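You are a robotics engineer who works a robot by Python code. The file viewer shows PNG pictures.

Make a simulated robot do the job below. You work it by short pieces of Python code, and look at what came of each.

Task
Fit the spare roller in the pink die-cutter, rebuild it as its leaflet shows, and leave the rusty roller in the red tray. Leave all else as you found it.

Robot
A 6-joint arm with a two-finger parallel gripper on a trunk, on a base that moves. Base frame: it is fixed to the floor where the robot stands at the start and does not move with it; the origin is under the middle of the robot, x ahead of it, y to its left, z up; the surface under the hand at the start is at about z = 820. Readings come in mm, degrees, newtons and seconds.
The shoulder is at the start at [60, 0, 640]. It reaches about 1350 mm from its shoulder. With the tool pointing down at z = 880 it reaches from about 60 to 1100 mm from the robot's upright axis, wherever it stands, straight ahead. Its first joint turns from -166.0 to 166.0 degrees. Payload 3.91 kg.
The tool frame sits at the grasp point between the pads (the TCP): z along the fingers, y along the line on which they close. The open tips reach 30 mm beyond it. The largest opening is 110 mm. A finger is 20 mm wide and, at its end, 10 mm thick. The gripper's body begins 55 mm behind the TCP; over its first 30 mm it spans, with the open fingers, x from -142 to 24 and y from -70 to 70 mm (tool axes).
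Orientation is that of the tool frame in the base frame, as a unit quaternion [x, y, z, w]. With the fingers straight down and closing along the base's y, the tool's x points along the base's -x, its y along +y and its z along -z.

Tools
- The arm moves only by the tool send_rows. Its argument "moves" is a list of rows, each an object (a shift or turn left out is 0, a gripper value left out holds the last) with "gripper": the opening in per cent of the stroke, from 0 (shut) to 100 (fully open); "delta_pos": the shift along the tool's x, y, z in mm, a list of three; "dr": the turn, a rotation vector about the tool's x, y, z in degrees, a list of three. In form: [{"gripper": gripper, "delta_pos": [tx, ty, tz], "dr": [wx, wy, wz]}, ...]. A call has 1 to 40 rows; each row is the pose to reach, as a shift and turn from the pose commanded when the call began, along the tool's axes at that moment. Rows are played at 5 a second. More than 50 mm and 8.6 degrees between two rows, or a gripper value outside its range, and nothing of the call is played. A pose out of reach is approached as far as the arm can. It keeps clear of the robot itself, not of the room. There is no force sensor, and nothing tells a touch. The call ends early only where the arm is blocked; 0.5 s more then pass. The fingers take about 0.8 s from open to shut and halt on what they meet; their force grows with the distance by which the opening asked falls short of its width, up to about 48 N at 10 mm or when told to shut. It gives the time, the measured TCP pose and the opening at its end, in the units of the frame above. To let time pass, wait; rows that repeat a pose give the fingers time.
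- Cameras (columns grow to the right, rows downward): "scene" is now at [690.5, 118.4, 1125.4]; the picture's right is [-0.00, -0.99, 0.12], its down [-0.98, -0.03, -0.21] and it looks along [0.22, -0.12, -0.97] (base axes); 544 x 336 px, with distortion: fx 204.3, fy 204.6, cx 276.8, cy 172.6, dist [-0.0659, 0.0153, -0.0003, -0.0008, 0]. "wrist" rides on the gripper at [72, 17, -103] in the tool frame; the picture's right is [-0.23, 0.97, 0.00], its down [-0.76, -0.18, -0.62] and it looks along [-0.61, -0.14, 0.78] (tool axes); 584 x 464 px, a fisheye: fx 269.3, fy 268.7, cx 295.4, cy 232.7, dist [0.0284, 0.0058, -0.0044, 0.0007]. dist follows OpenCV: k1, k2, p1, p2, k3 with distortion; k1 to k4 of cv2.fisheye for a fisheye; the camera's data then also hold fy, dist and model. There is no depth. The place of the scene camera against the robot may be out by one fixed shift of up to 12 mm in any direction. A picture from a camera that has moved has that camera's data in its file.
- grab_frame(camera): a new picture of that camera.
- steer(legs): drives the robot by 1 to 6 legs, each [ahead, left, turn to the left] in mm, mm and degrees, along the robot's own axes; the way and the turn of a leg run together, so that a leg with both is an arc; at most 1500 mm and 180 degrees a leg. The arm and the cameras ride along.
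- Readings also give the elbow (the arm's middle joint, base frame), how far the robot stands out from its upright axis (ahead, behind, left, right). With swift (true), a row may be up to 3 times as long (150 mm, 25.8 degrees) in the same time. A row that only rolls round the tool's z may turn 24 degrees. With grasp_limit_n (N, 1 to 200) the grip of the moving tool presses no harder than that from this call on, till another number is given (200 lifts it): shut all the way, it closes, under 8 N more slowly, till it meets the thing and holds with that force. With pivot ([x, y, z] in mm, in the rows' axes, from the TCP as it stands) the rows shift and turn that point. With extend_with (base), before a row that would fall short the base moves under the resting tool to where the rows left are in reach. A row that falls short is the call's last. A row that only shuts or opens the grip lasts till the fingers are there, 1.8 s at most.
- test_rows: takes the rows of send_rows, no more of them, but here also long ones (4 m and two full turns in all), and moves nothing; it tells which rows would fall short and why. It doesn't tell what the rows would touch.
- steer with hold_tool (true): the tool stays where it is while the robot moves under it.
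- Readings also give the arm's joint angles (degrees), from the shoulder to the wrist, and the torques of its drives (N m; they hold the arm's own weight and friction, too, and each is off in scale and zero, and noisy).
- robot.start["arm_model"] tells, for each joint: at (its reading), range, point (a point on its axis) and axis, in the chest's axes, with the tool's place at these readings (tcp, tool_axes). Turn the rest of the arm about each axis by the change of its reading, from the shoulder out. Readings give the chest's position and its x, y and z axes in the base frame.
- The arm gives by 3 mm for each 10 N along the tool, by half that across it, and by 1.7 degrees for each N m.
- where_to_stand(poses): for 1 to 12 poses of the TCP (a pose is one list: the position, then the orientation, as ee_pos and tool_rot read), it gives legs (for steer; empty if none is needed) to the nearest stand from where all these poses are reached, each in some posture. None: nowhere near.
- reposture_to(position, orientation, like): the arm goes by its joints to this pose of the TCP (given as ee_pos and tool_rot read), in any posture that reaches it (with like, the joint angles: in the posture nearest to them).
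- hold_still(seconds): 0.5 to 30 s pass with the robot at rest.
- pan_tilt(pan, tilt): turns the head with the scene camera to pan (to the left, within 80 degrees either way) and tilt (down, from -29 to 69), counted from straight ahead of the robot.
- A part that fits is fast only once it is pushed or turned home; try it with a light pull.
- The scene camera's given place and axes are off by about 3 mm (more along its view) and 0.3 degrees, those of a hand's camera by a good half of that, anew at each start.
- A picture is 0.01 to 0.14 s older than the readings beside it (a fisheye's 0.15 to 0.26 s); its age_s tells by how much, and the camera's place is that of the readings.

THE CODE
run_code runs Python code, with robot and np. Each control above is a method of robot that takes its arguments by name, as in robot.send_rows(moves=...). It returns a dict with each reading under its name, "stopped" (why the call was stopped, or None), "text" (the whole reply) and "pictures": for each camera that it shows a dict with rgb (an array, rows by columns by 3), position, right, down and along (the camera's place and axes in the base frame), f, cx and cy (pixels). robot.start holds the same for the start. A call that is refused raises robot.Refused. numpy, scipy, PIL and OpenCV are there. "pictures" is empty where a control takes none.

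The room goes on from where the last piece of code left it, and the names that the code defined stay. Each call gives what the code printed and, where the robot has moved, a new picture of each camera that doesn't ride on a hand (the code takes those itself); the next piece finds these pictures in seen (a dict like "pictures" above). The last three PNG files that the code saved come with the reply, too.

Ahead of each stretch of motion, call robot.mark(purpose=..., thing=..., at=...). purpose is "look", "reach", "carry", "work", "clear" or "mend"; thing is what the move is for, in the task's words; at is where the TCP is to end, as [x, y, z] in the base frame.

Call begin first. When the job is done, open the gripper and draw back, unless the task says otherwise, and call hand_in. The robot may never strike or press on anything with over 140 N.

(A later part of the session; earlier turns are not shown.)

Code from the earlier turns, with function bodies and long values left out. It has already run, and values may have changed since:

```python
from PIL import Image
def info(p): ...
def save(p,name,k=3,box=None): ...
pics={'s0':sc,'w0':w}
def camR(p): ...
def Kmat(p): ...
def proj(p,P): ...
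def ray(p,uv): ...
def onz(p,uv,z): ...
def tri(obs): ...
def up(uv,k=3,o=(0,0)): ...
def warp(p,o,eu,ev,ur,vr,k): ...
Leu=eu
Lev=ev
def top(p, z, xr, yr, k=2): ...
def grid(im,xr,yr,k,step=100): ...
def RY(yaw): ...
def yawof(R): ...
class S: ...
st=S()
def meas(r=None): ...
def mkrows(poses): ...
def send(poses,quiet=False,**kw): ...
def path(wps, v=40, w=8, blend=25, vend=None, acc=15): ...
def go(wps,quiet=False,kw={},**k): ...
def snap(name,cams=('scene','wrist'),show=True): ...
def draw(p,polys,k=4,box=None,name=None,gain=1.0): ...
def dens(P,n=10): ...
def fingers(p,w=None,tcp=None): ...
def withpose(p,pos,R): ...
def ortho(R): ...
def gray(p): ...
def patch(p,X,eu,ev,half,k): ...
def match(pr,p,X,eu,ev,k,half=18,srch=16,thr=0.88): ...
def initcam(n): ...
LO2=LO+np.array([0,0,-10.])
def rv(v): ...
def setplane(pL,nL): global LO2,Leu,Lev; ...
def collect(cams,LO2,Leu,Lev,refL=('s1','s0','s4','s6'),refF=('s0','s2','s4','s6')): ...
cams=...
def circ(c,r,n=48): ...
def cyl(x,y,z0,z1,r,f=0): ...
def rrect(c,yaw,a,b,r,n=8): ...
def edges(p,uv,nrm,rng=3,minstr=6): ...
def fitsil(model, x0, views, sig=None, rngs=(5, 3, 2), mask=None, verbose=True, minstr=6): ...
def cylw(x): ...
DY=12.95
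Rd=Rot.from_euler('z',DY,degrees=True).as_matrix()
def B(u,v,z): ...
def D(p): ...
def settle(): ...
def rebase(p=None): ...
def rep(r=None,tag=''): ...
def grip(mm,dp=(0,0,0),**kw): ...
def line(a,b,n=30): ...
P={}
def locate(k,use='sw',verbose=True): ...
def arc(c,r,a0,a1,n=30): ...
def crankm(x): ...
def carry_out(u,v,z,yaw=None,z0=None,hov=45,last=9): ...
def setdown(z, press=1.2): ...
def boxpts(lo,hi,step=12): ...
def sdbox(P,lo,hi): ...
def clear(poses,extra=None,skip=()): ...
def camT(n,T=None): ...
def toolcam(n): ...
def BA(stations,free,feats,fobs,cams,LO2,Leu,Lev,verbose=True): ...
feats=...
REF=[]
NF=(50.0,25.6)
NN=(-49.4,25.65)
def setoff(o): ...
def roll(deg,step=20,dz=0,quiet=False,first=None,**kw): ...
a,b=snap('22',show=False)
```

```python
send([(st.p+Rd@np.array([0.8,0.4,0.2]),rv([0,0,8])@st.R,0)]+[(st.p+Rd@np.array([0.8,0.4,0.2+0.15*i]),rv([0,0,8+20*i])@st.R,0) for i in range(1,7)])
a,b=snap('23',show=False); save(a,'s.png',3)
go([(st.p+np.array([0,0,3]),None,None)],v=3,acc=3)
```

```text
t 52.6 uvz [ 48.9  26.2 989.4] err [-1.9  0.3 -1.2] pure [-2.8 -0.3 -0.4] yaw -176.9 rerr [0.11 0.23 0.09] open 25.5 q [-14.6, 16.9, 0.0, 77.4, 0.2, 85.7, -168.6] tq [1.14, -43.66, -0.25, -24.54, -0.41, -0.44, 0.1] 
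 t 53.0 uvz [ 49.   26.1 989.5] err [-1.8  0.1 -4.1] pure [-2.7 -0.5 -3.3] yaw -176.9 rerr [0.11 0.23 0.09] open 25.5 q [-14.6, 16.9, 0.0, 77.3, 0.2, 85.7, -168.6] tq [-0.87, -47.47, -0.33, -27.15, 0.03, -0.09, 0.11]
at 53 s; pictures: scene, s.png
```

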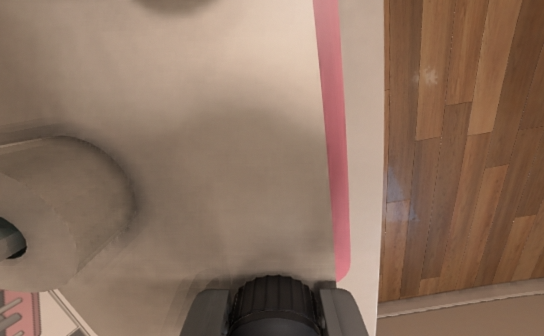

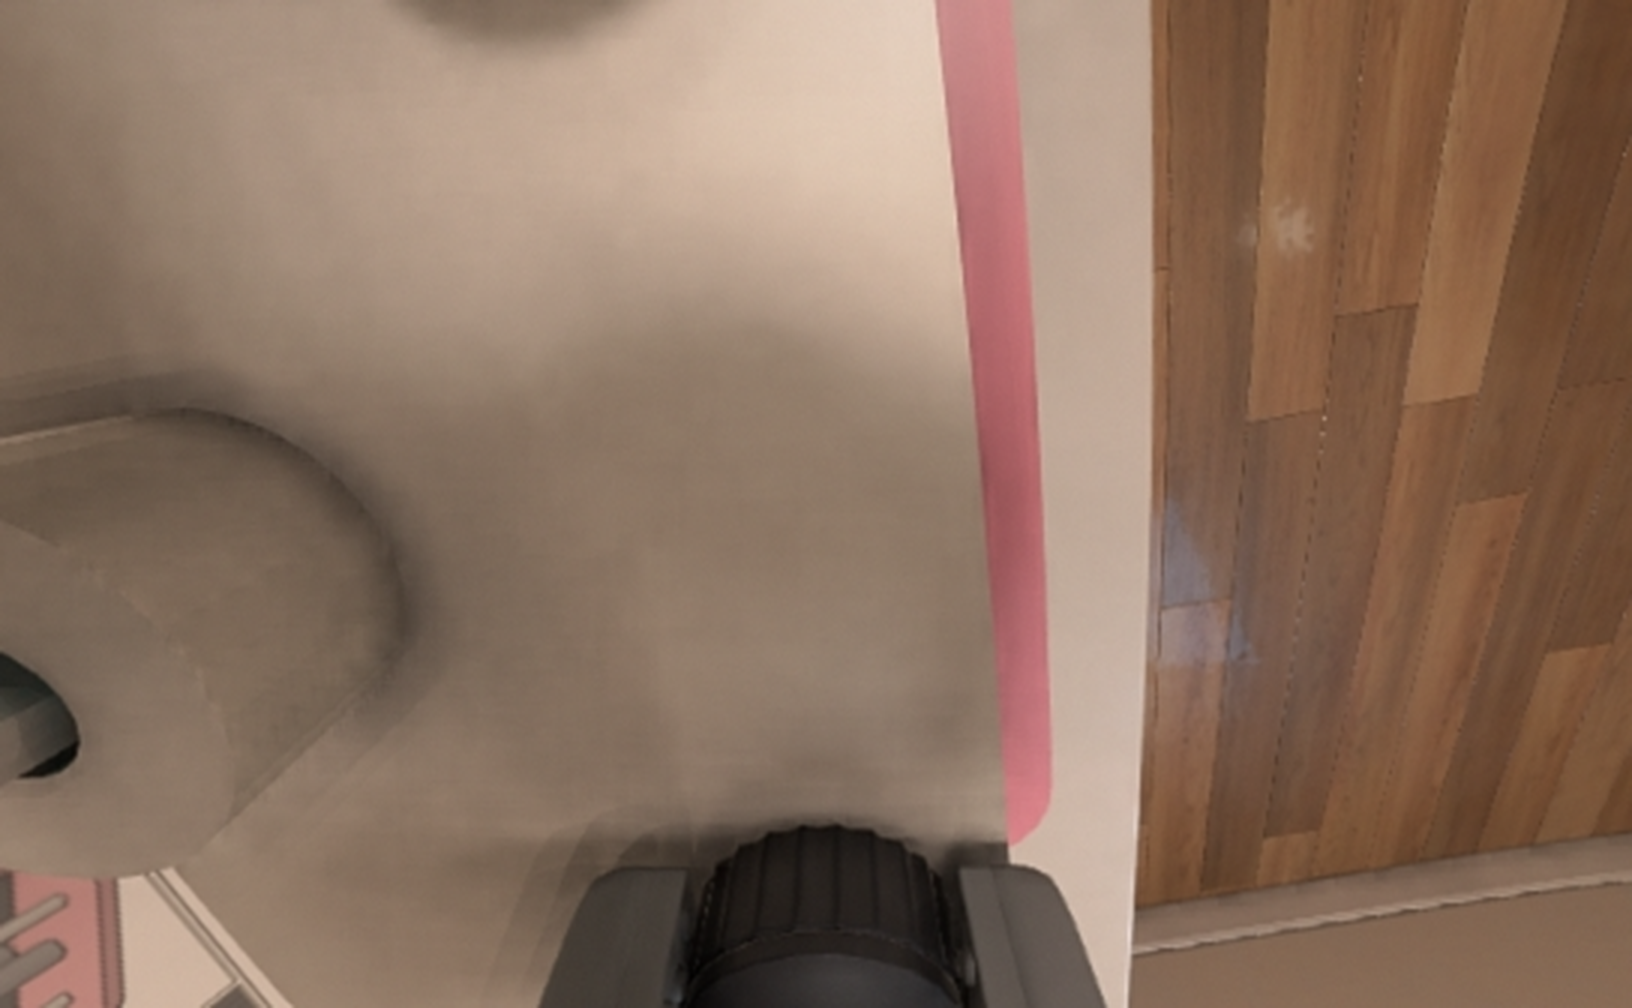

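```python
def windto(p,y0,y1,g_open=38):
    # open, swing the wrist from y0 to y1 (unwrapped degrees) with the TCP at p
    send([(p,RY(y0),g_open/1.1)],True)
    n=int(np.ceil(abs(y1-y0)/23)); ys=np.linspace(y0,y1,n+1)[1:]
    h=(n+1)//2
    send([(p,RY(y),g_open/1.1) for y in ys[:h]]+[(p,RY(y),g_open/1.1) for y in ys[h:]],True)
def stroke(p,y0,y1,dz,step=21,**kw):
    n=int(np.ceil(abs(y1-y0)/step)); t=np.linspace(0,1,n+1)[1:]
    return send([(p+np.array([0,0,dz*s]),RY(y0+(y1-y0)*s),0) for s in t],**kw)
pc=B(*NF,988.8)
windto(pc,183,-152); rep()
send([(st.p,st.R,0)])
stroke(pc+np.array([0,0,1.]),-152,183,2.5)
```

```text
t 57.5 uvz [ 48.3  25.6 991.5] err [-1.7 -0.   2.7] pure [-2.6 -0.6  3.5] yaw -152.2 rerr [-0.19 -0.17 -0.23] open 38.1 q [-14.6, 16.7, 0.0, 77.7, -0.2, 85.2, 167.0] tq [-1.8, -38.95, 0.44, -21.11, -0.01, 0.14, 0.01] 
 t 58.0 uvz [ 48.6  26.  991. ] err [-1.4  0.4  2.2] pure [-2.3 -0.2  3. ] yaw -152.0 rerr [ 0.36 -0.03  0.02] open 26.7 q [-14.6, 16.8, 0.0, 77.6, 0.2, 85.3, 166.5] tq [0.38, -39.97, -0.13, -22.65, -0.64, -0.24, 0.08] 
 t 61.7 uvz [ 48.6  25.9 990.8] err [-1.4  0.3 -1.5] pure [-2.3 -0.3 -0.7] yaw -176.7 rerr [0.22 0.24 0.32] open 26.7 q [-14.6, 16.8, 0.0, 77.3, 0.3, 85.7, -168.7] tq [1.79, -40.66, 0.06, -22.66, -1.04, -0.36, 0.0]
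at 62 s; pictures: scene
```

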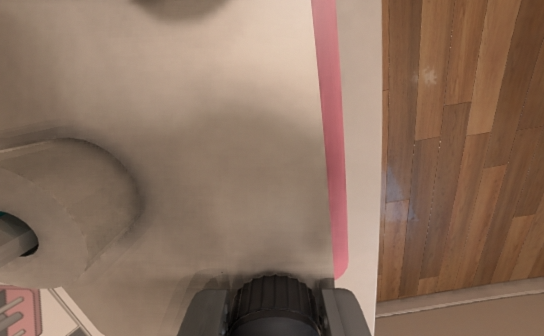

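```python
go([(st.p+np.array([0,0,3]),None,None)],v=3,acc=3)
a,b=snap('24',show=False); save(a,'s.png',5,(170,240,380,336)); save(b,'w.png',5,(220,130,380,260))
```

```text
t 62.2 uvz [ 49.   25.6 991. ] err [-1.   0.  -4.3] pure [-1.9 -0.6 -3.5] yaw -176.7 rerr [0.33 0.47 0.32] open 26.7 q [-14.5, 16.9, 0.0, 77.3, 0.4, 85.9, -168.8] tq [1.2, -46.86, 0.14, -28.42, -0.78, -1.18, 0.01]
at 62 s; pictures: scene, s.png, w.png
```

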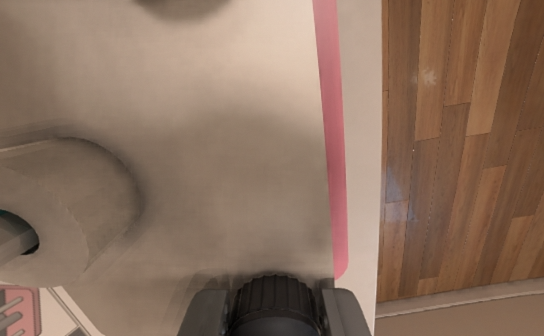

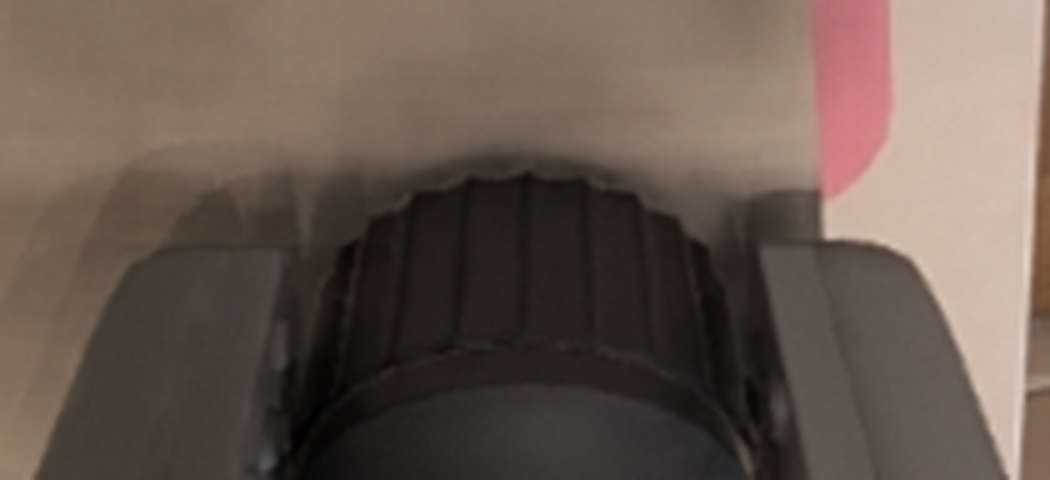

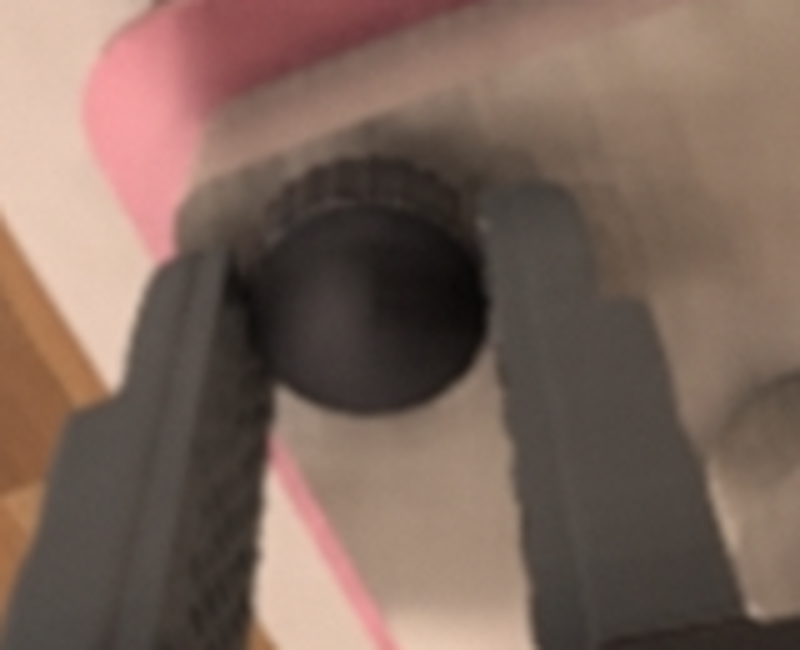

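```python
def inhand(k,x0,f=1.5,sig=None,ylim=None,rngs=(3,2,1.5),show=False):
    tv=[toolcam('s'+k),toolcam('w'+k)]; ylim=ylim or x0[4]*.85
    x=fitsil(lambda x:[(cyl(x[0],x[1],x[2],x[2]+x[3],x[4],f),'hull')],x0,tv,sig=sig or [3,3,3,.2,.2],rngs=rngs,mask=lambda vi,mi,P,m:np.abs(P[:,1])<ylim)
    if show:
        pol=[circ(x[:3],x[4]),circ((x[0],x[1],x[2]+x[3]),x[4])]
        a=draw(tv[0],pol,6,(200,250,360,336),gain=1.5); b=draw(tv[1],pol,8,(235,140,355,235),gain=1.5); Image.fromarray(np.vstack([a,b])).save('a.png')
    return x
for k in ['20','23','24']:
    x=inhand(k,[0,0,-32,13.1,13.55],show=True); print(k,'nut bottom z',pics['s'+k]['tcp'][0][2]+x[2])
for k in ['20','23','24']: locate(k,'w')
```

```text
[ -1.8    0.25 -32.65  13.09  13.48] [(38, 0.29), (48, 0.14)]
20 nut bottom z 955.253877177159
[ -1.19   0.24 -32.52  13.09  13.45] [(39, 0.41), (48, 0.12)]
23 nut bottom z 956.8772080517006
[ -2.21   0.2  -33.32  13.08  13.45] [(40, 0.41), (47, 0.12)]
24 nut bottom z 957.6827576114521
locate 20 [ 48.33  25.4  988.48] d [-1.32  0.03  0.58] [-0.05 -0.04 -0.02] {'w': (157, 0.19)}
locate 23 [ 48.93  26.25 989.4 ] d [0. 0. 0.] [0. 0. 0.] {}
locate 24 [ 48.    26.15 991.1 ] d [-0.98  0.53  0.1 ] [-0.23 -0.25  0.01] {'w': (166, 0.17)}
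at 62 s; pictures: a.png
```

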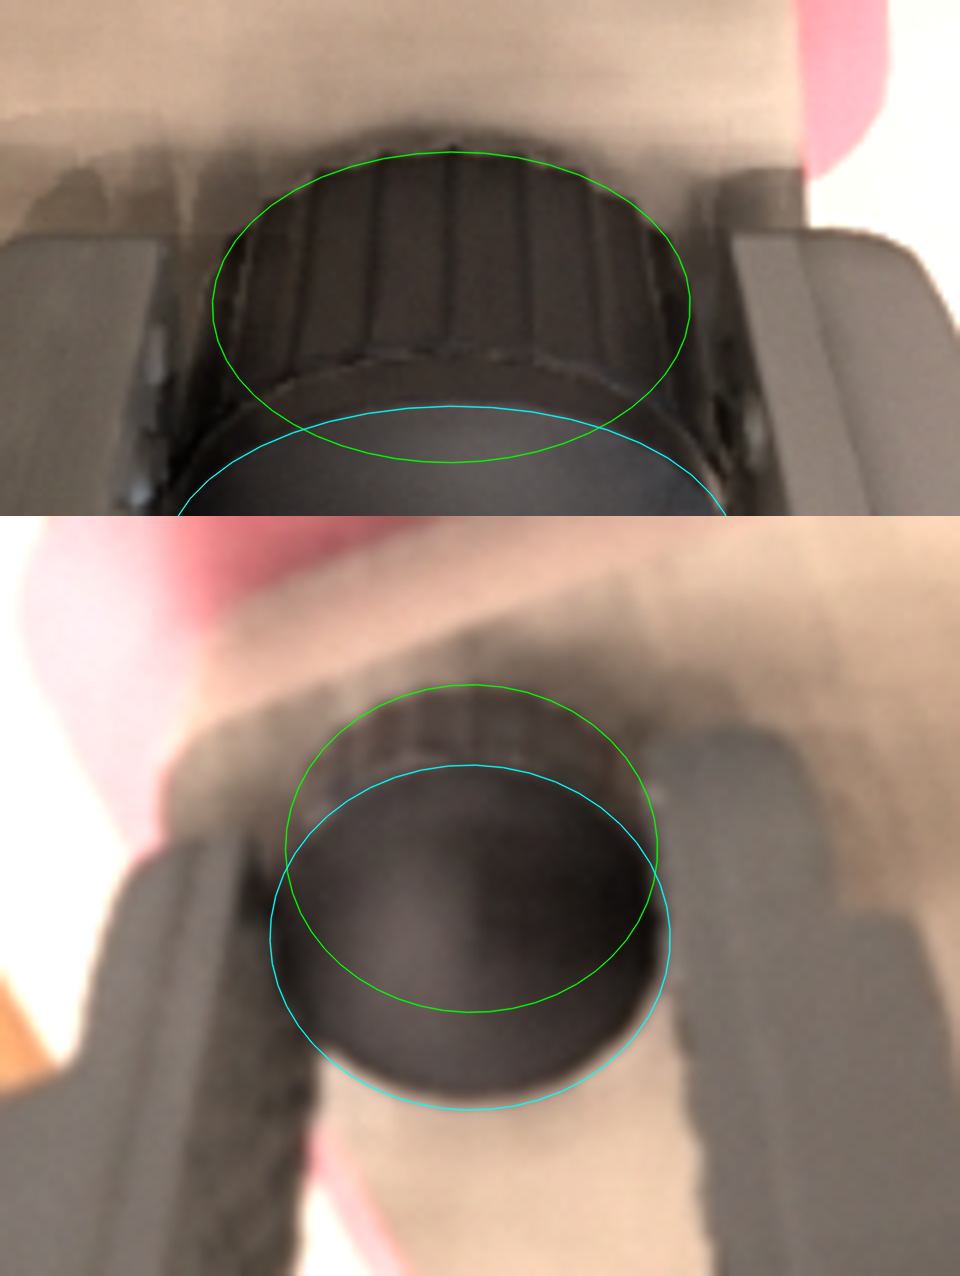

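```python
pc=B(NF[0]+1.2,NF[1],988.5)
windto(pc,183,-152); rep()
send([(st.p,st.R,0)])
z=meas()[0][2]
stroke(B(NF[0]+.6,NF[1],z+0.5),-152,183,3.5)
```

```text
t 66.5 uvz [ 50.4  25.9 989.8] err [-0.8  0.3  1.3] pure [-1.7 -0.3  2.1] yaw -152.1 rerr [-0.17 -0.28 -0.09] open 37.4 q [-14.7, 16.9, 0.0, 77.4, -0.2, 85.3, 166.8] tq [-1.19, -39.94, -0.45, -21.66, -0.03, 0.23, 0.06] 
 t 67.1 uvz [ 50.4  26.  990.1] err [-0.8  0.4  1.6] pure [-1.7 -0.2  2.4] yaw -152.1 rerr [-0.19 -0.17 -0.09] open 25.5 q [-14.7, 16.9, 0.0, 77.3, -0.2, 85.4, 166.8] tq [-1.79, -40.32, 0.19, -21.48, 0.04, 0.11, -0.09] 
Traceback (most recent call last):
  File "code44", line 6, in <module>
    stroke(B(NF[0]+.6,NF[1],z+0.5),-152,183,3.5)
    ~~~~~~^^^^^^^^^^^^^^^^^^^^^^^^^^^^^^^^^^^^^^
  File "code41", line 10, in stroke
    return send([(p+np.array([0,0,dz*s]),RY(y0+(y1-y0)*s),0) for s in t],**kw)
  File "code8", line 20, in send
    r=robot.send_rows(moves=mkrows(ch),**kw); st.r=r
Refused: row 1 steps farther than a row can; nothing moved
at 67 s; pictures: scene
```

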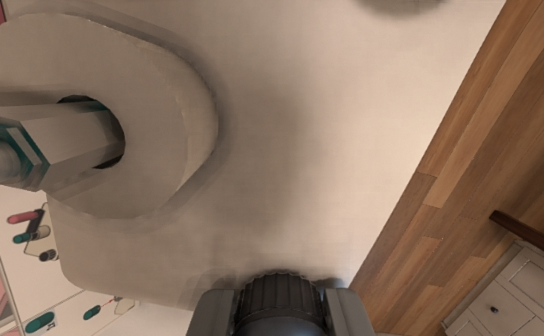

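```python
def stroke(p,y0,y1,dz,step=22,**kw):
    s_=np.sign(y1-y0); n=int(np.ceil((abs(y1-y0)-8)/step)); ys=np.linspace(y0+8*s_,y1,n+1)
    return send([(p+np.array([0,0,dz*(y-y0)/(y1-y0)]),RY(y),0) for y in ys],**kw)
stroke(B(NF[0]+.6,NF[1],z+0.5),-152,183,3.5)
```

```text
t 70.8 uvz [ 50.5  27.1 991. ] err [-0.1  1.5 -3.1] pure [-1.   0.9 -2.3] yaw -177.0 rerr [ 0.11  0.12 -0.02] open 25.5 q [-14.6, 16.9, 0.0, 77.1, 0.2, 85.8, -168.3] tq [-1.64, -47.8, -0.14, -27.31, -0.08, -0.23, 0.02]
at 71 s; pictures: scene
```

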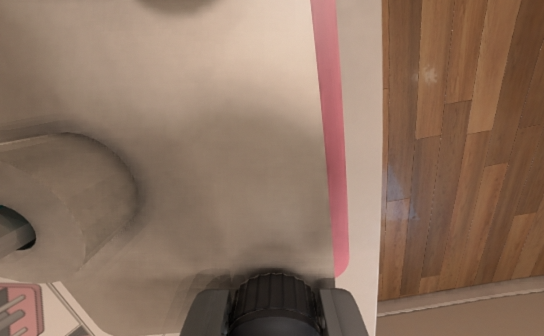

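```python
def unscrew_stroke(N,ylo=-152,yhi=183,cu=0.8):
    z=meas()[0][2]
    windto(B(N[0]+cu,N[1],z-1.2),yhi,ylo)
    send([(st.p,st.R,0)],True); z=meas()[0][2]; print('grip z',z,st.r['opening'])
    stroke(B(N[0]+cu*.6,N[1],z+0.3),ylo,yhi,3.5)
    return meas()[0][2]-z, st.r['joint torques'][3]
nst=3
for i in range(2):
    dz,t4=unscrew_stroke(NF); nst+=1; print(nst,dz,t4)
    if dz>2.5 or t4>-23: break
a,b=snap('25',show=False); x=inhand('25',[0,0,-32,13.1,13.55],show=True); print(meas()[0][2]+x[2])
```

```text
grip z 990.8 26.6
 t 79.5 uvz [ 50.5  25.4 990.7] err [-0.  -0.2 -3.9] pure [-0.9 -0.8 -3.1] yaw -177.0 rerr [-0.    0.11 -0.02] open 26.6 q [-14.7, 16.9, 0.0, 77.2, 0.1, 85.8, -168.2] tq [-0.89, -47.49, -0.58, -26.55, -0.43, 0.24, 0.01] 
4 -0.09999999999990905 -26.55
grip z 989.2 26.0
 t 88.2 uvz [ 50.6  26.4 993.3] err [0.1 0.8 0.3] pure [-0.8  0.2  1.1] yaw -177.0 rerr [ 0.    0.   -0.02] open 26.0 q [-14.7, 16.9, 0.0, 77.0, 0.0, 85.8, -168.3] tq [-0.81, -40.43, -0.37, -21.14, 0.03, -0.05, 0.02] 
5 4.099999999999909 -21.14
[  0.69  -0.1  -32.05  13.09  13.54] [(11, 0.48), (47, 0.11)]
961.2464636190238
at 88 s; pictures: scene, a.png
```

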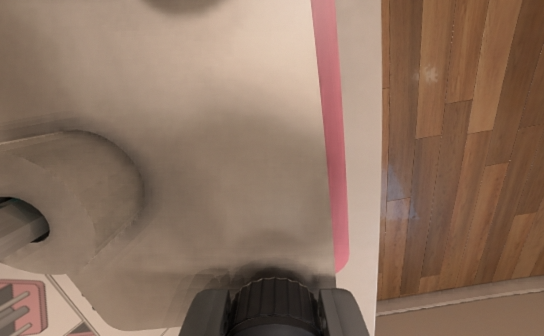

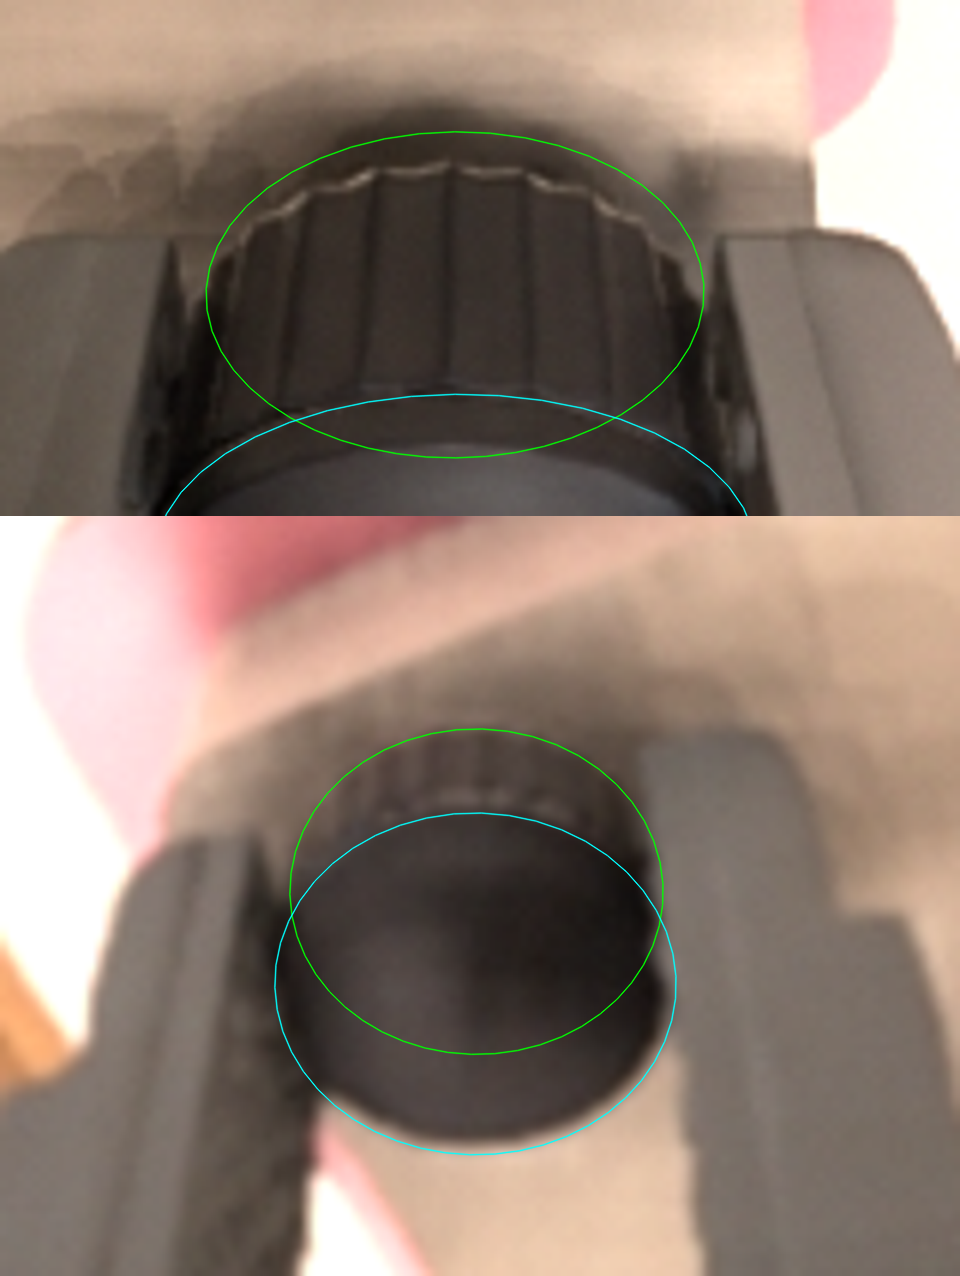

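```python
robot.mark(purpose="carry", thing="far nut", at=B(-307,-186,851).tolist())
go([(st.p+np.array([0,0,35]),None,None)],v=15,acc=5,vend=12)
a,b=snap('26')
x=inhand('26',[0,0,-30.5,13.1,13.55],rngs=(4,3,2,1.5),show=True)
```

```text
t 89.4 uvz [  49.8   26.5 1028.1] err [-0.7  0.9  0.1] pure [-1.6  0.3  0.9] yaw -177.0 rerr [-0.12  0.23 -0.02] open 26.0 q [-14.8, 17.0, 0.0, 73.1, -0.2, 89.7, -168.2] tq [-1.94, -40.29, -0.17, -21.29, -0.18, 0.19, 0.08] 
[ -0.25   0.23 -30.68  13.07  13.45] [(42, 0.33), (47, 0.16)]
at 89 s; pictures: scene, s.png, w.png, a.png
```

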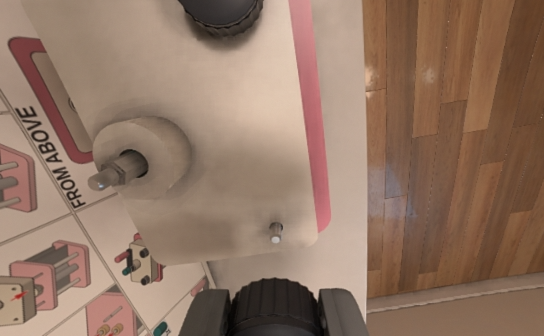

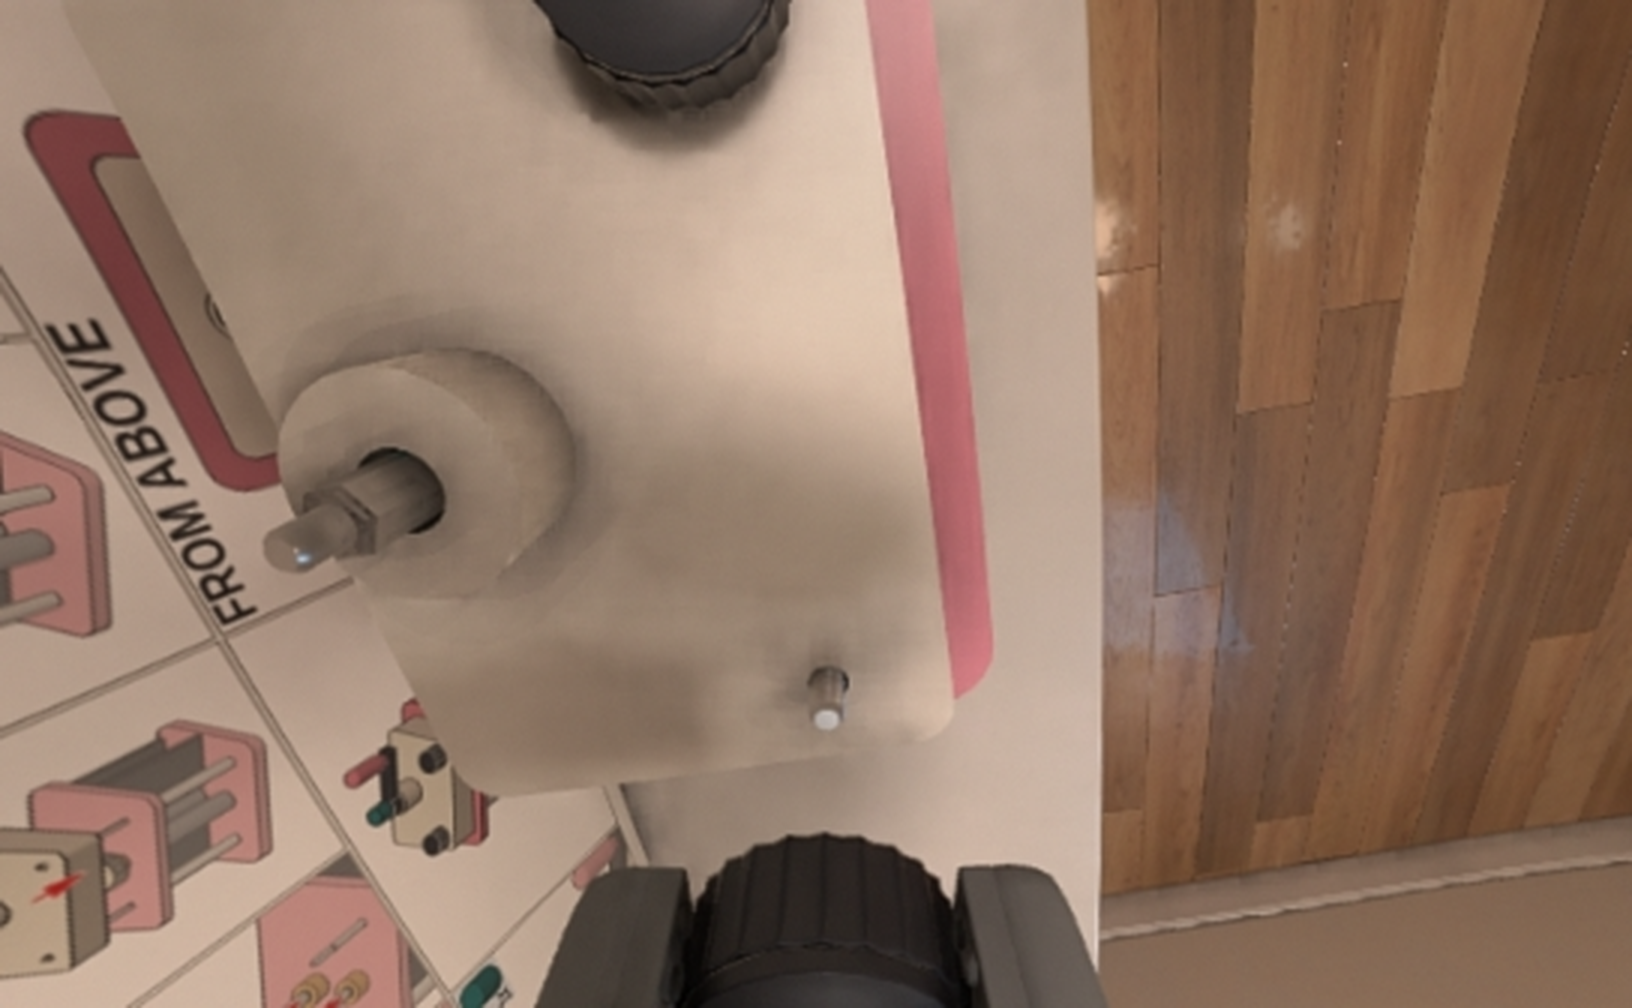

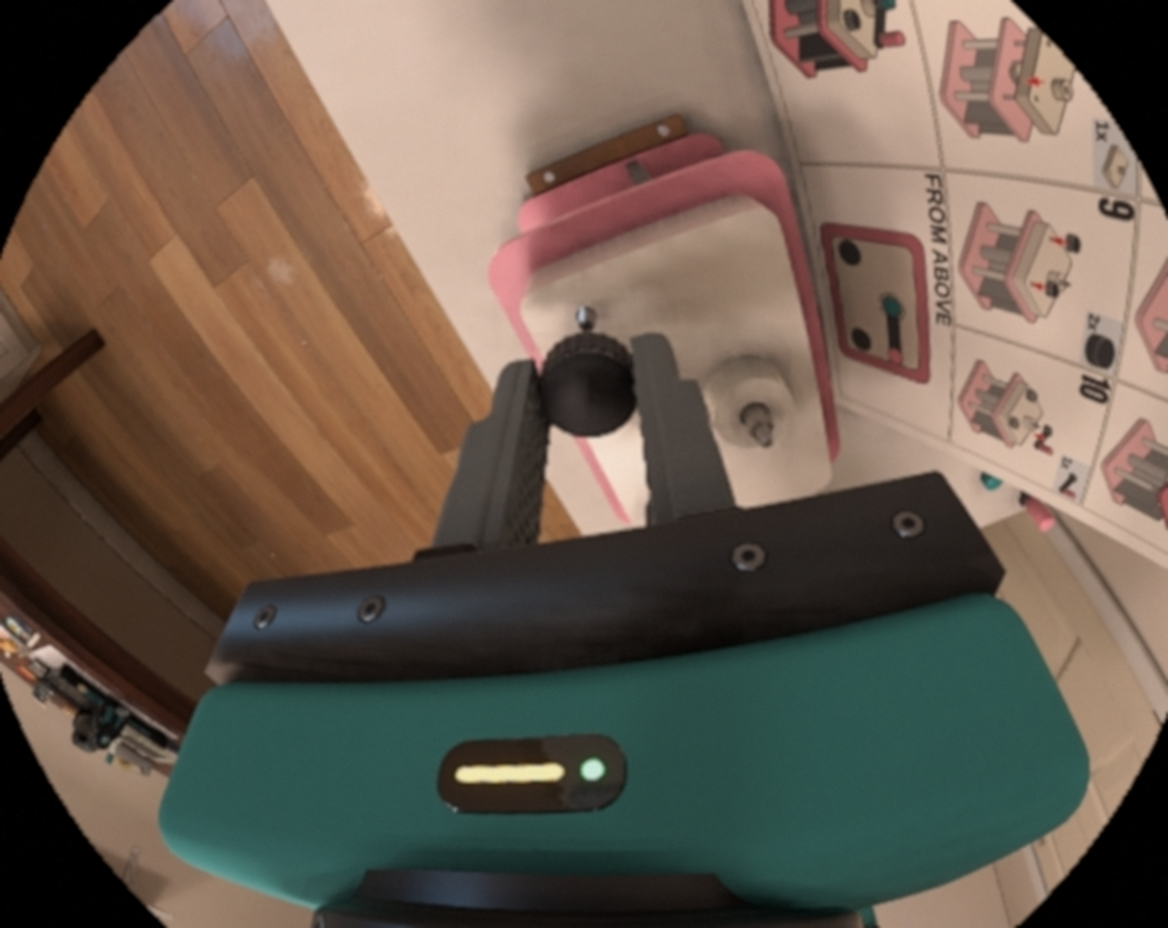

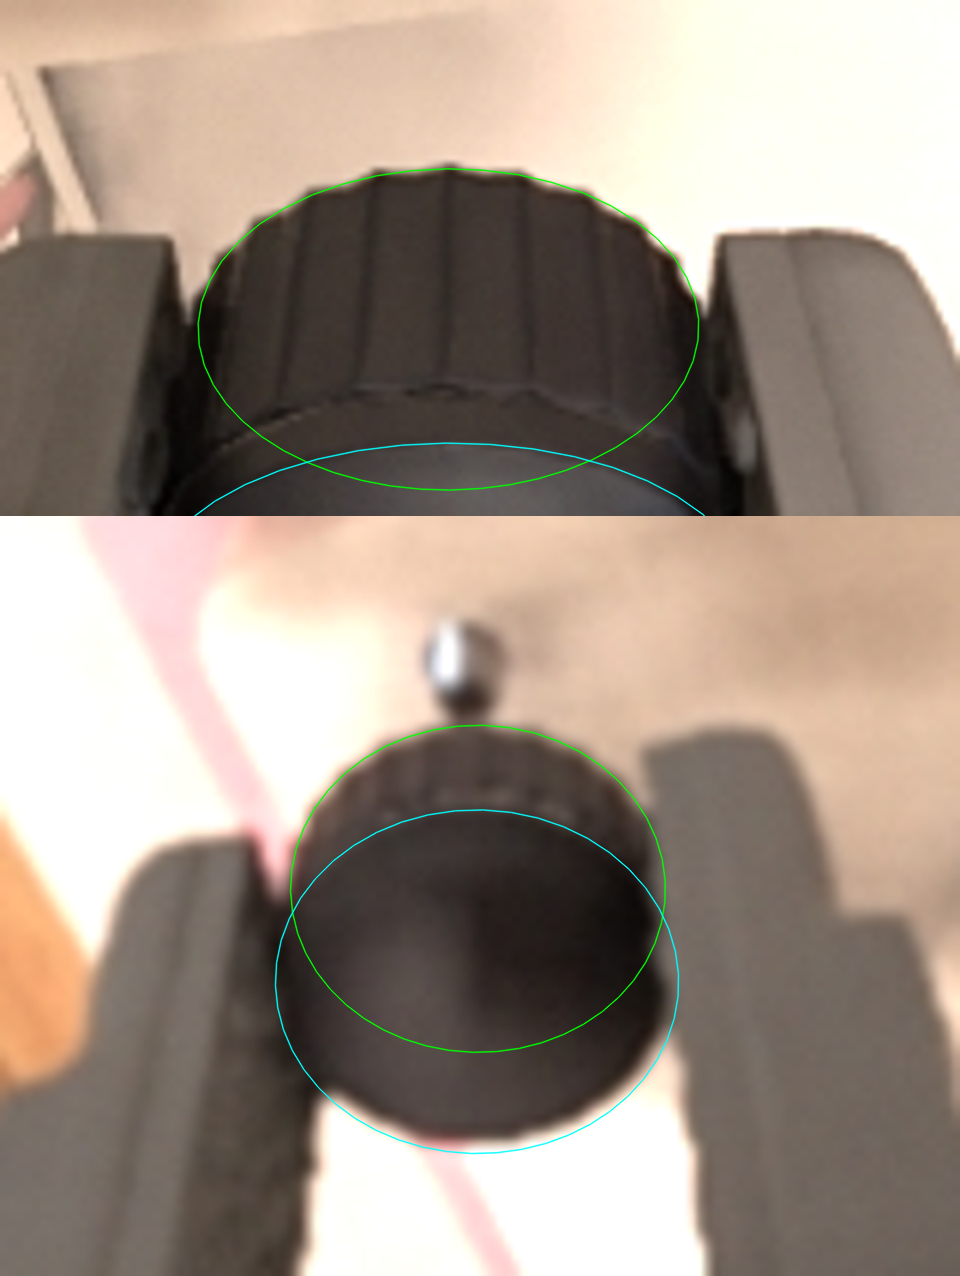

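```python
ps=path([(B(-90,15,1048),130,None),(B(-275,-95,1010),62,None),(B(-305,-184,905),DY,None),(B(-305,-184,860),DY,None)],v=45,w=8.2,blend=45,vend=10)
print(len(ps),clear(ps,skip=('table',)))
send(ps)
setdown(851.2,0.6); P['nutF']=meas()
robot.mark(purpose="clear", thing="far nut", at=B(-305,-184,900).tolist())
grip(40)
robot.mark(purpose="reach", thing="near nut", at=B(*NN,988.5).tolist())
ps=path([(B(-305,-184,905),DY,40),(B(-275,-90,1015),-45,40),(B(-110,10,1045),-125,40),(B(*NN,1035),-155,40),(B(*NN,1005),-155,38)],v=45,w=8.2,blend=40,vend=10)
print(len(ps),clear(ps,skip=('table',)))
send(ps)
a,b=snap('27')
```

```text
25 [(('fing', 'shaft'), 24), (('fing', 'dc'), 30), (('head', 'leaf'), 45), (('head', 'shaft'), 49), (('head', 'spare'), 49), (('fing', 'spare'), 64)]
 t 95.4 uvz [-306.8 -183.   859.4] err [-1.8  1.  -0.6] pure [-2.7  0.4  0.2] yaw 13.1 rerr [0.11 0.01 0.15] open 26.0 q [11.4, -11.5, 0.0, 123.8, 0.0, 67.6, -24.6] tq [-1.55, -12.15, -0.13, -20.17, -0.01, -0.12, 0.0] 
 t 96.5 uvz [-306.8 -183.4  850. ] err [-1.8  0.6 -1.2] pure [-2.7  0.  -0.4] yaw 13.1 rerr [0.11 0.01 0.15] open 26.0 q [11.4, -11.1, 0.0, 124.4, 0.0, 66.7, -24.6] tq [-1.91, -12.27, -0.02, -20.31, -0.02, -0.17, 0.07] 
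 t 97.0 uvz [-307.1 -183.7  849.9] err [-2.1  0.3 -1.3] pure [-3.  -0.3 -0.5] yaw 12.7 rerr [ 0.1   0.13 -0.21] open 39.9 q [11.4, -11.1, 0.0, 124.4, 0.0, 66.7, -24.2] tq [-1.09, -11.96, -0.53, -20.51, -0.17, -0.02, -0.05] 
26 [(('fing', 'dc'), 6), (('fing', 'shaft'), 27), (('head', 'leaf'), 43), (('head', 'dc'), 49), (('fing', 'spare'), 54), (('body', 'shaft'), 66)]
 t 103.4 uvz [ -50.4   24.4 1005. ] err [-1.  -1.3 -0. ] pure [-1.9 -1.9  0.8] yaw -155.2 rerr [ 0.    0.   -0.18] open 37.8 q [-14.8, 6.9, 0.0, 88.8, -0.1, 84.2, 169.9] tq [-1.26, -30.4, -0.44, -21.32, -0.1, 0.15, -0.02]
at 103 s; pictures: scene, s.png, w.png
```

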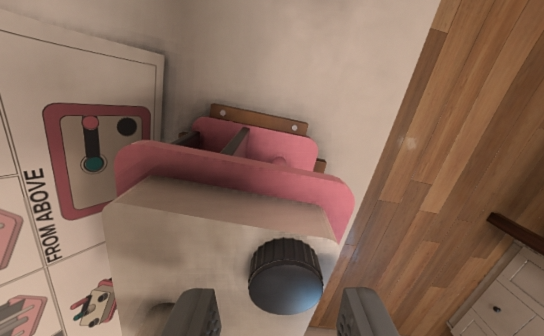

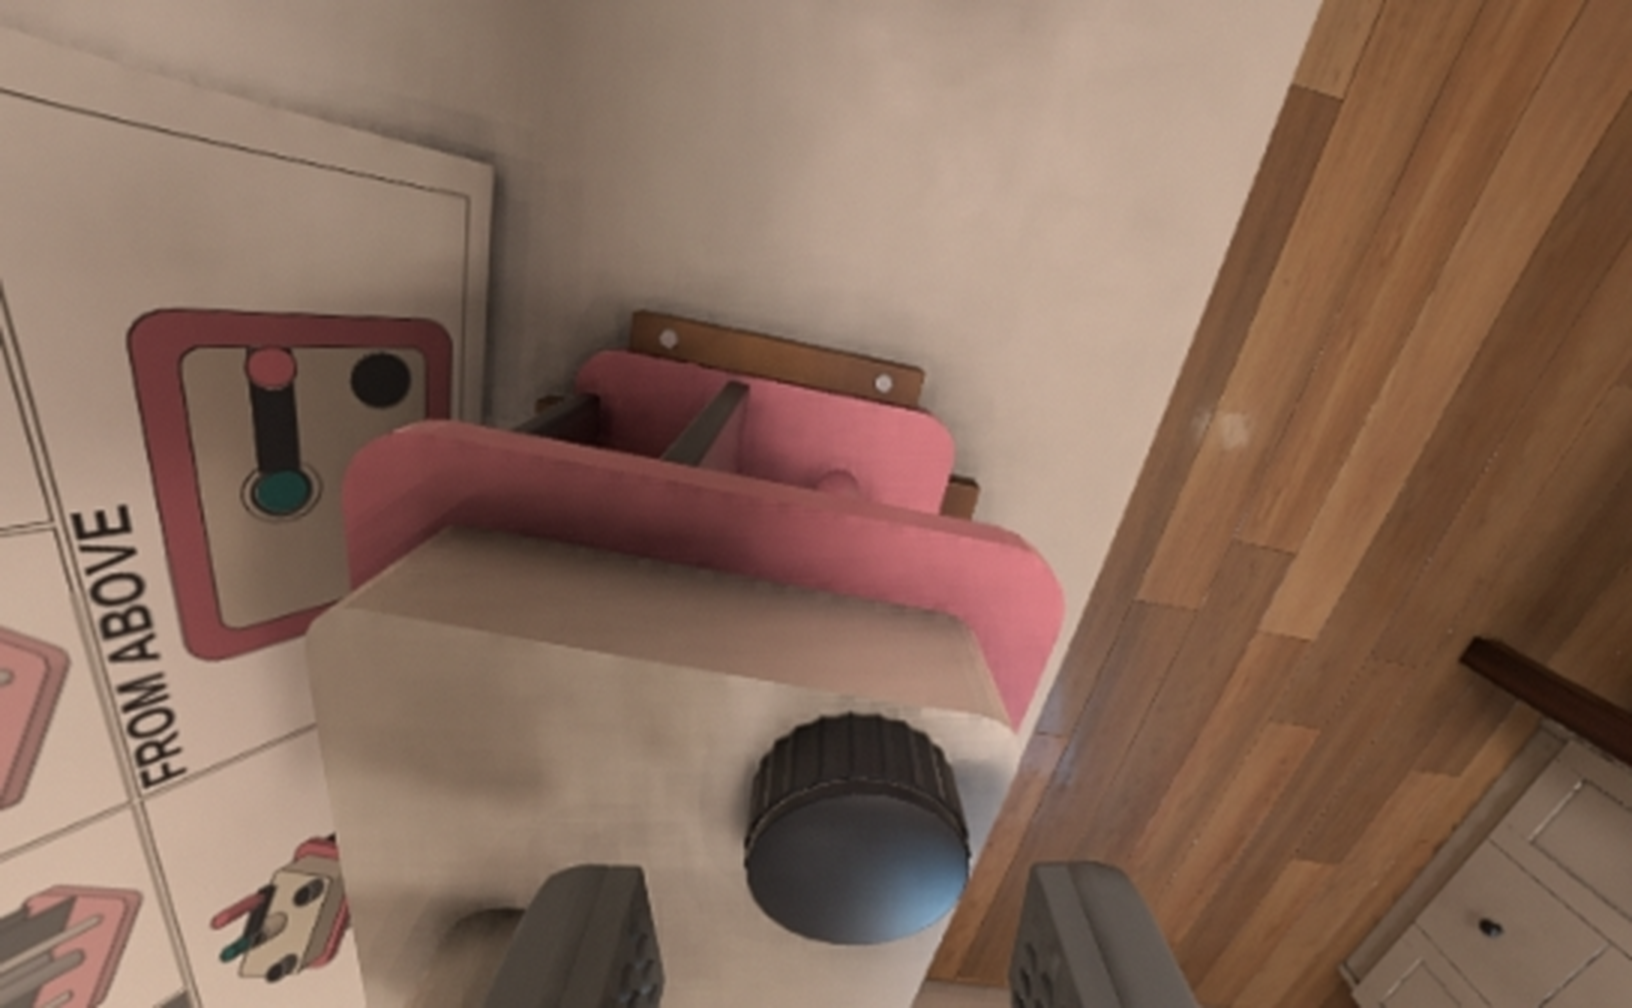

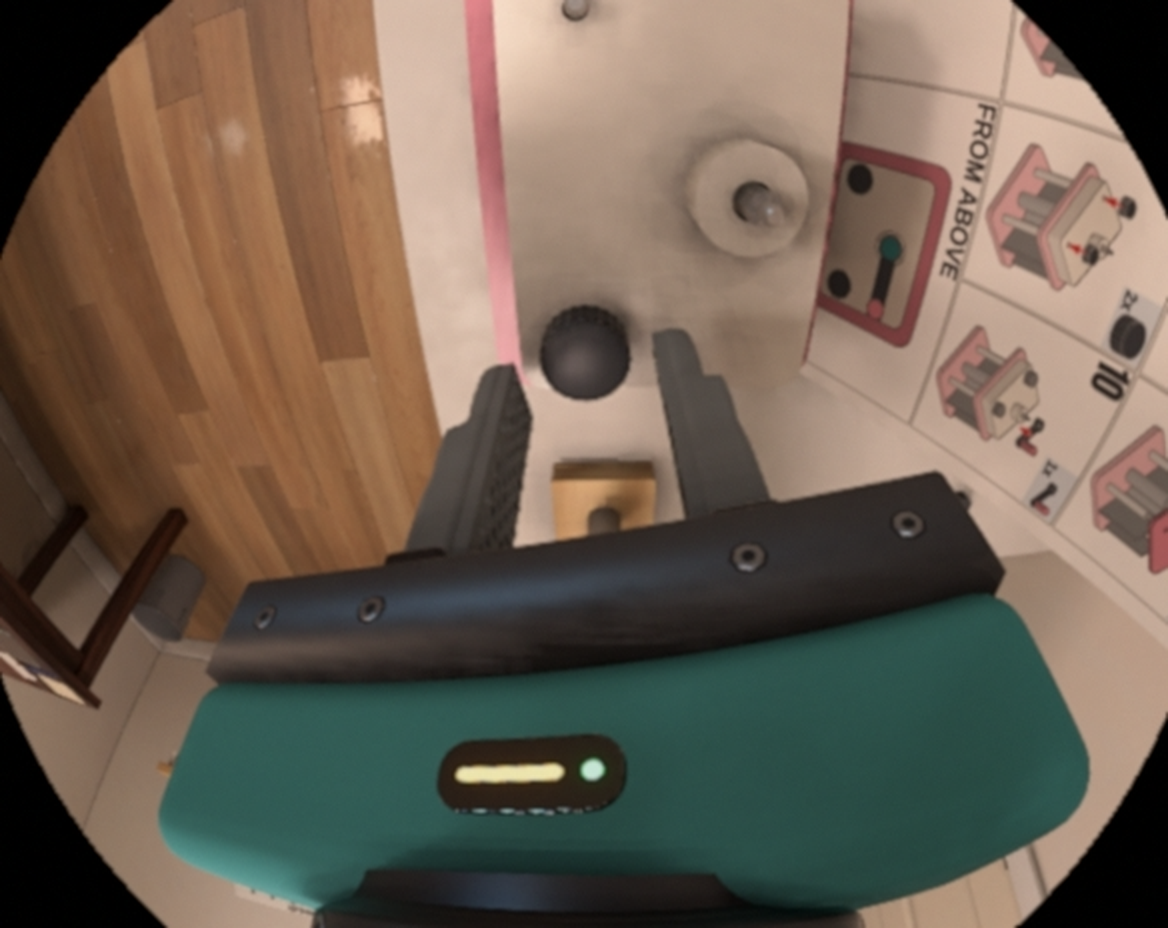

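```python
setoff((-1.7,-0.5,0.9))
go([(B(*NN,987.5),-154,37)],v=10,acc=5,vend=4)
robot.mark(purpose="work", thing="near nut", at=B(*NN,992).tolist())
send([(st.p,st.R,0)])
p0=st.p.copy()
send([(p0,RY(y),0) for y in (-149,-143,-135)]+[(p0+np.array([0,0,i*0.08]),RY(y),0) for i,y in enumerate(np.linspace(-120,184,15))])
def unscrew_stroke(N,ylo=-154,yhi=184,dz=1.2):
    z=meas()[0][2]
    windto(B(N[0],N[1],z-0.4),yhi,ylo)
    send([(st.p,st.R,0)],True); z=meas()[0][2]; print('grip z',z,st.r['opening'])
    stroke(B(N[0],N[1],z),ylo,yhi,dz)
    return meas()[0][2]-z, st.r['joint torques'][3]
for i in range(2): print(unscrew_stroke(NN))
```

```text
t 104.5 uvz [-48.9  25.2 989.1] err [ 0.5 -0.5  1.6] pure [-1.2 -1.   2.5] yaw -154.1 rerr [ 0.03 -0.11 -0.12] open 37.8 q [-14.9, 7.0, 0.0, 90.5, 0.0, 82.1, 169.1] tq [-1.58, -30.58, -0.18, -20.51, -0.08, 0.03, 0.1] 
 t 105.0 uvz [-49.   25.3 989.1] err [ 0.4 -0.4  1.6] pure [-1.3 -0.9  2.5] yaw -154.1 rerr [ 0.    0.   -0.12] open 25.8 q [-14.9, 7.1, 0.0, 90.5, 0.0, 82.1, 169.1] tq [-1.3, -29.82, -0.2, -20.9, -0.03, -0.08, 0.0] 
 t 109.1 uvz [-50.4  26.5 989.3] err [-1.   0.9  0.7] pure [-2.7  0.4  1.6] yaw -175.6 rerr [-0.01  0.23  0.36] open 25.2 q [-14.8, 7.1, 0.0, 90.4, 0.1, 82.5, -169.6] tq [1.48, -29.95, -0.28, -21.27, -1.41, -0.05, 0.09] 
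grip z 988.6 26.7
 t 117.6 uvz [-50.1  27.  990.8] err [-0.7  1.3  1. ] pure [-2.4  0.8  1.9] yaw -176.0 rerr [-0.11 -0.12  0.01] open 26.7 q [-15.0, 7.0, 0.0, 90.4, -0.1, 82.3, -169.0] tq [-0.65, -31.5, -0.23, -22.59, -0.52, 0.15, 0.07] 
(np.float64(2.199999999999932), -22.59)
grip z 990.6 25.5
 t 126.0 uvz [-48.5  25.6 991.1] err [ 0.9 -0.1 -0.7] pure [-0.8 -0.6  0.2] yaw -176.0 rerr [-0.11 -0.    0.01] open 25.5 q [-14.9, 7.0, 0.0, 90.2, 0.0, 82.5, -169.3] tq [-0.93, -33.23, 0.15, -21.06, -0.06, 1.09, 0.14] 
(np.float64(0.5), -21.06)
at 126 s; pictures: scene
```

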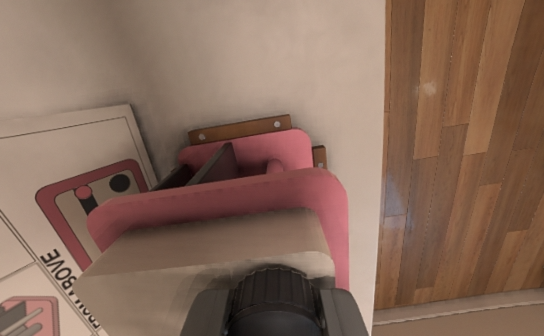

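```python
for i in range(2):
    dz,t4=unscrew_stroke(NN,dz=3.8); print(dz,t4)
    if dz>2.5 and t4>-23: break
a,b=snap('28',show=False); x=inhand('28',[0,0,-31.5,13.1,13.55],rngs=(4,3,2,1.5),show=True); print(meas()[0][2]+x[2])
```

```text
grip z 991.5 26.7
 t 134.5 uvz [-48.1  25.6 992.8] err [ 1.3 -0.1 -2.5] pure [-0.4 -0.6 -1.6] yaw -176.0 rerr [0.1  0.35 0.01] open 26.7 q [-14.8, 7.1, 0.0, 89.9, 0.2, 83.0, -169.2] tq [0.32, -35.74, -0.2, -25.36, -0.29, -0.35, 0.08] 
1.2999999999999545 -25.36
grip z 992.8 25.3
 t 143.1 uvz [-49.8  24.8 995. ] err [-0.4 -0.8 -1.6] pure [-2.1 -1.3 -0.7] yaw -176.0 rerr [-0.    0.11  0.01] open 25.5 q [-14.9, 7.1, 0.0, 89.7, 0.0, 83.2, -169.1] tq [-1.29, -30.25, -0.21, -20.52, -0.31, 0.62, 0.06] 
2.2000000000000455 -20.52
[  0.05   0.09 -33.43  13.07  13.4 ] [(34, 0.39), (47, 0.09)]
961.5668254811253
at 143 s; pictures: scene, a.png
```

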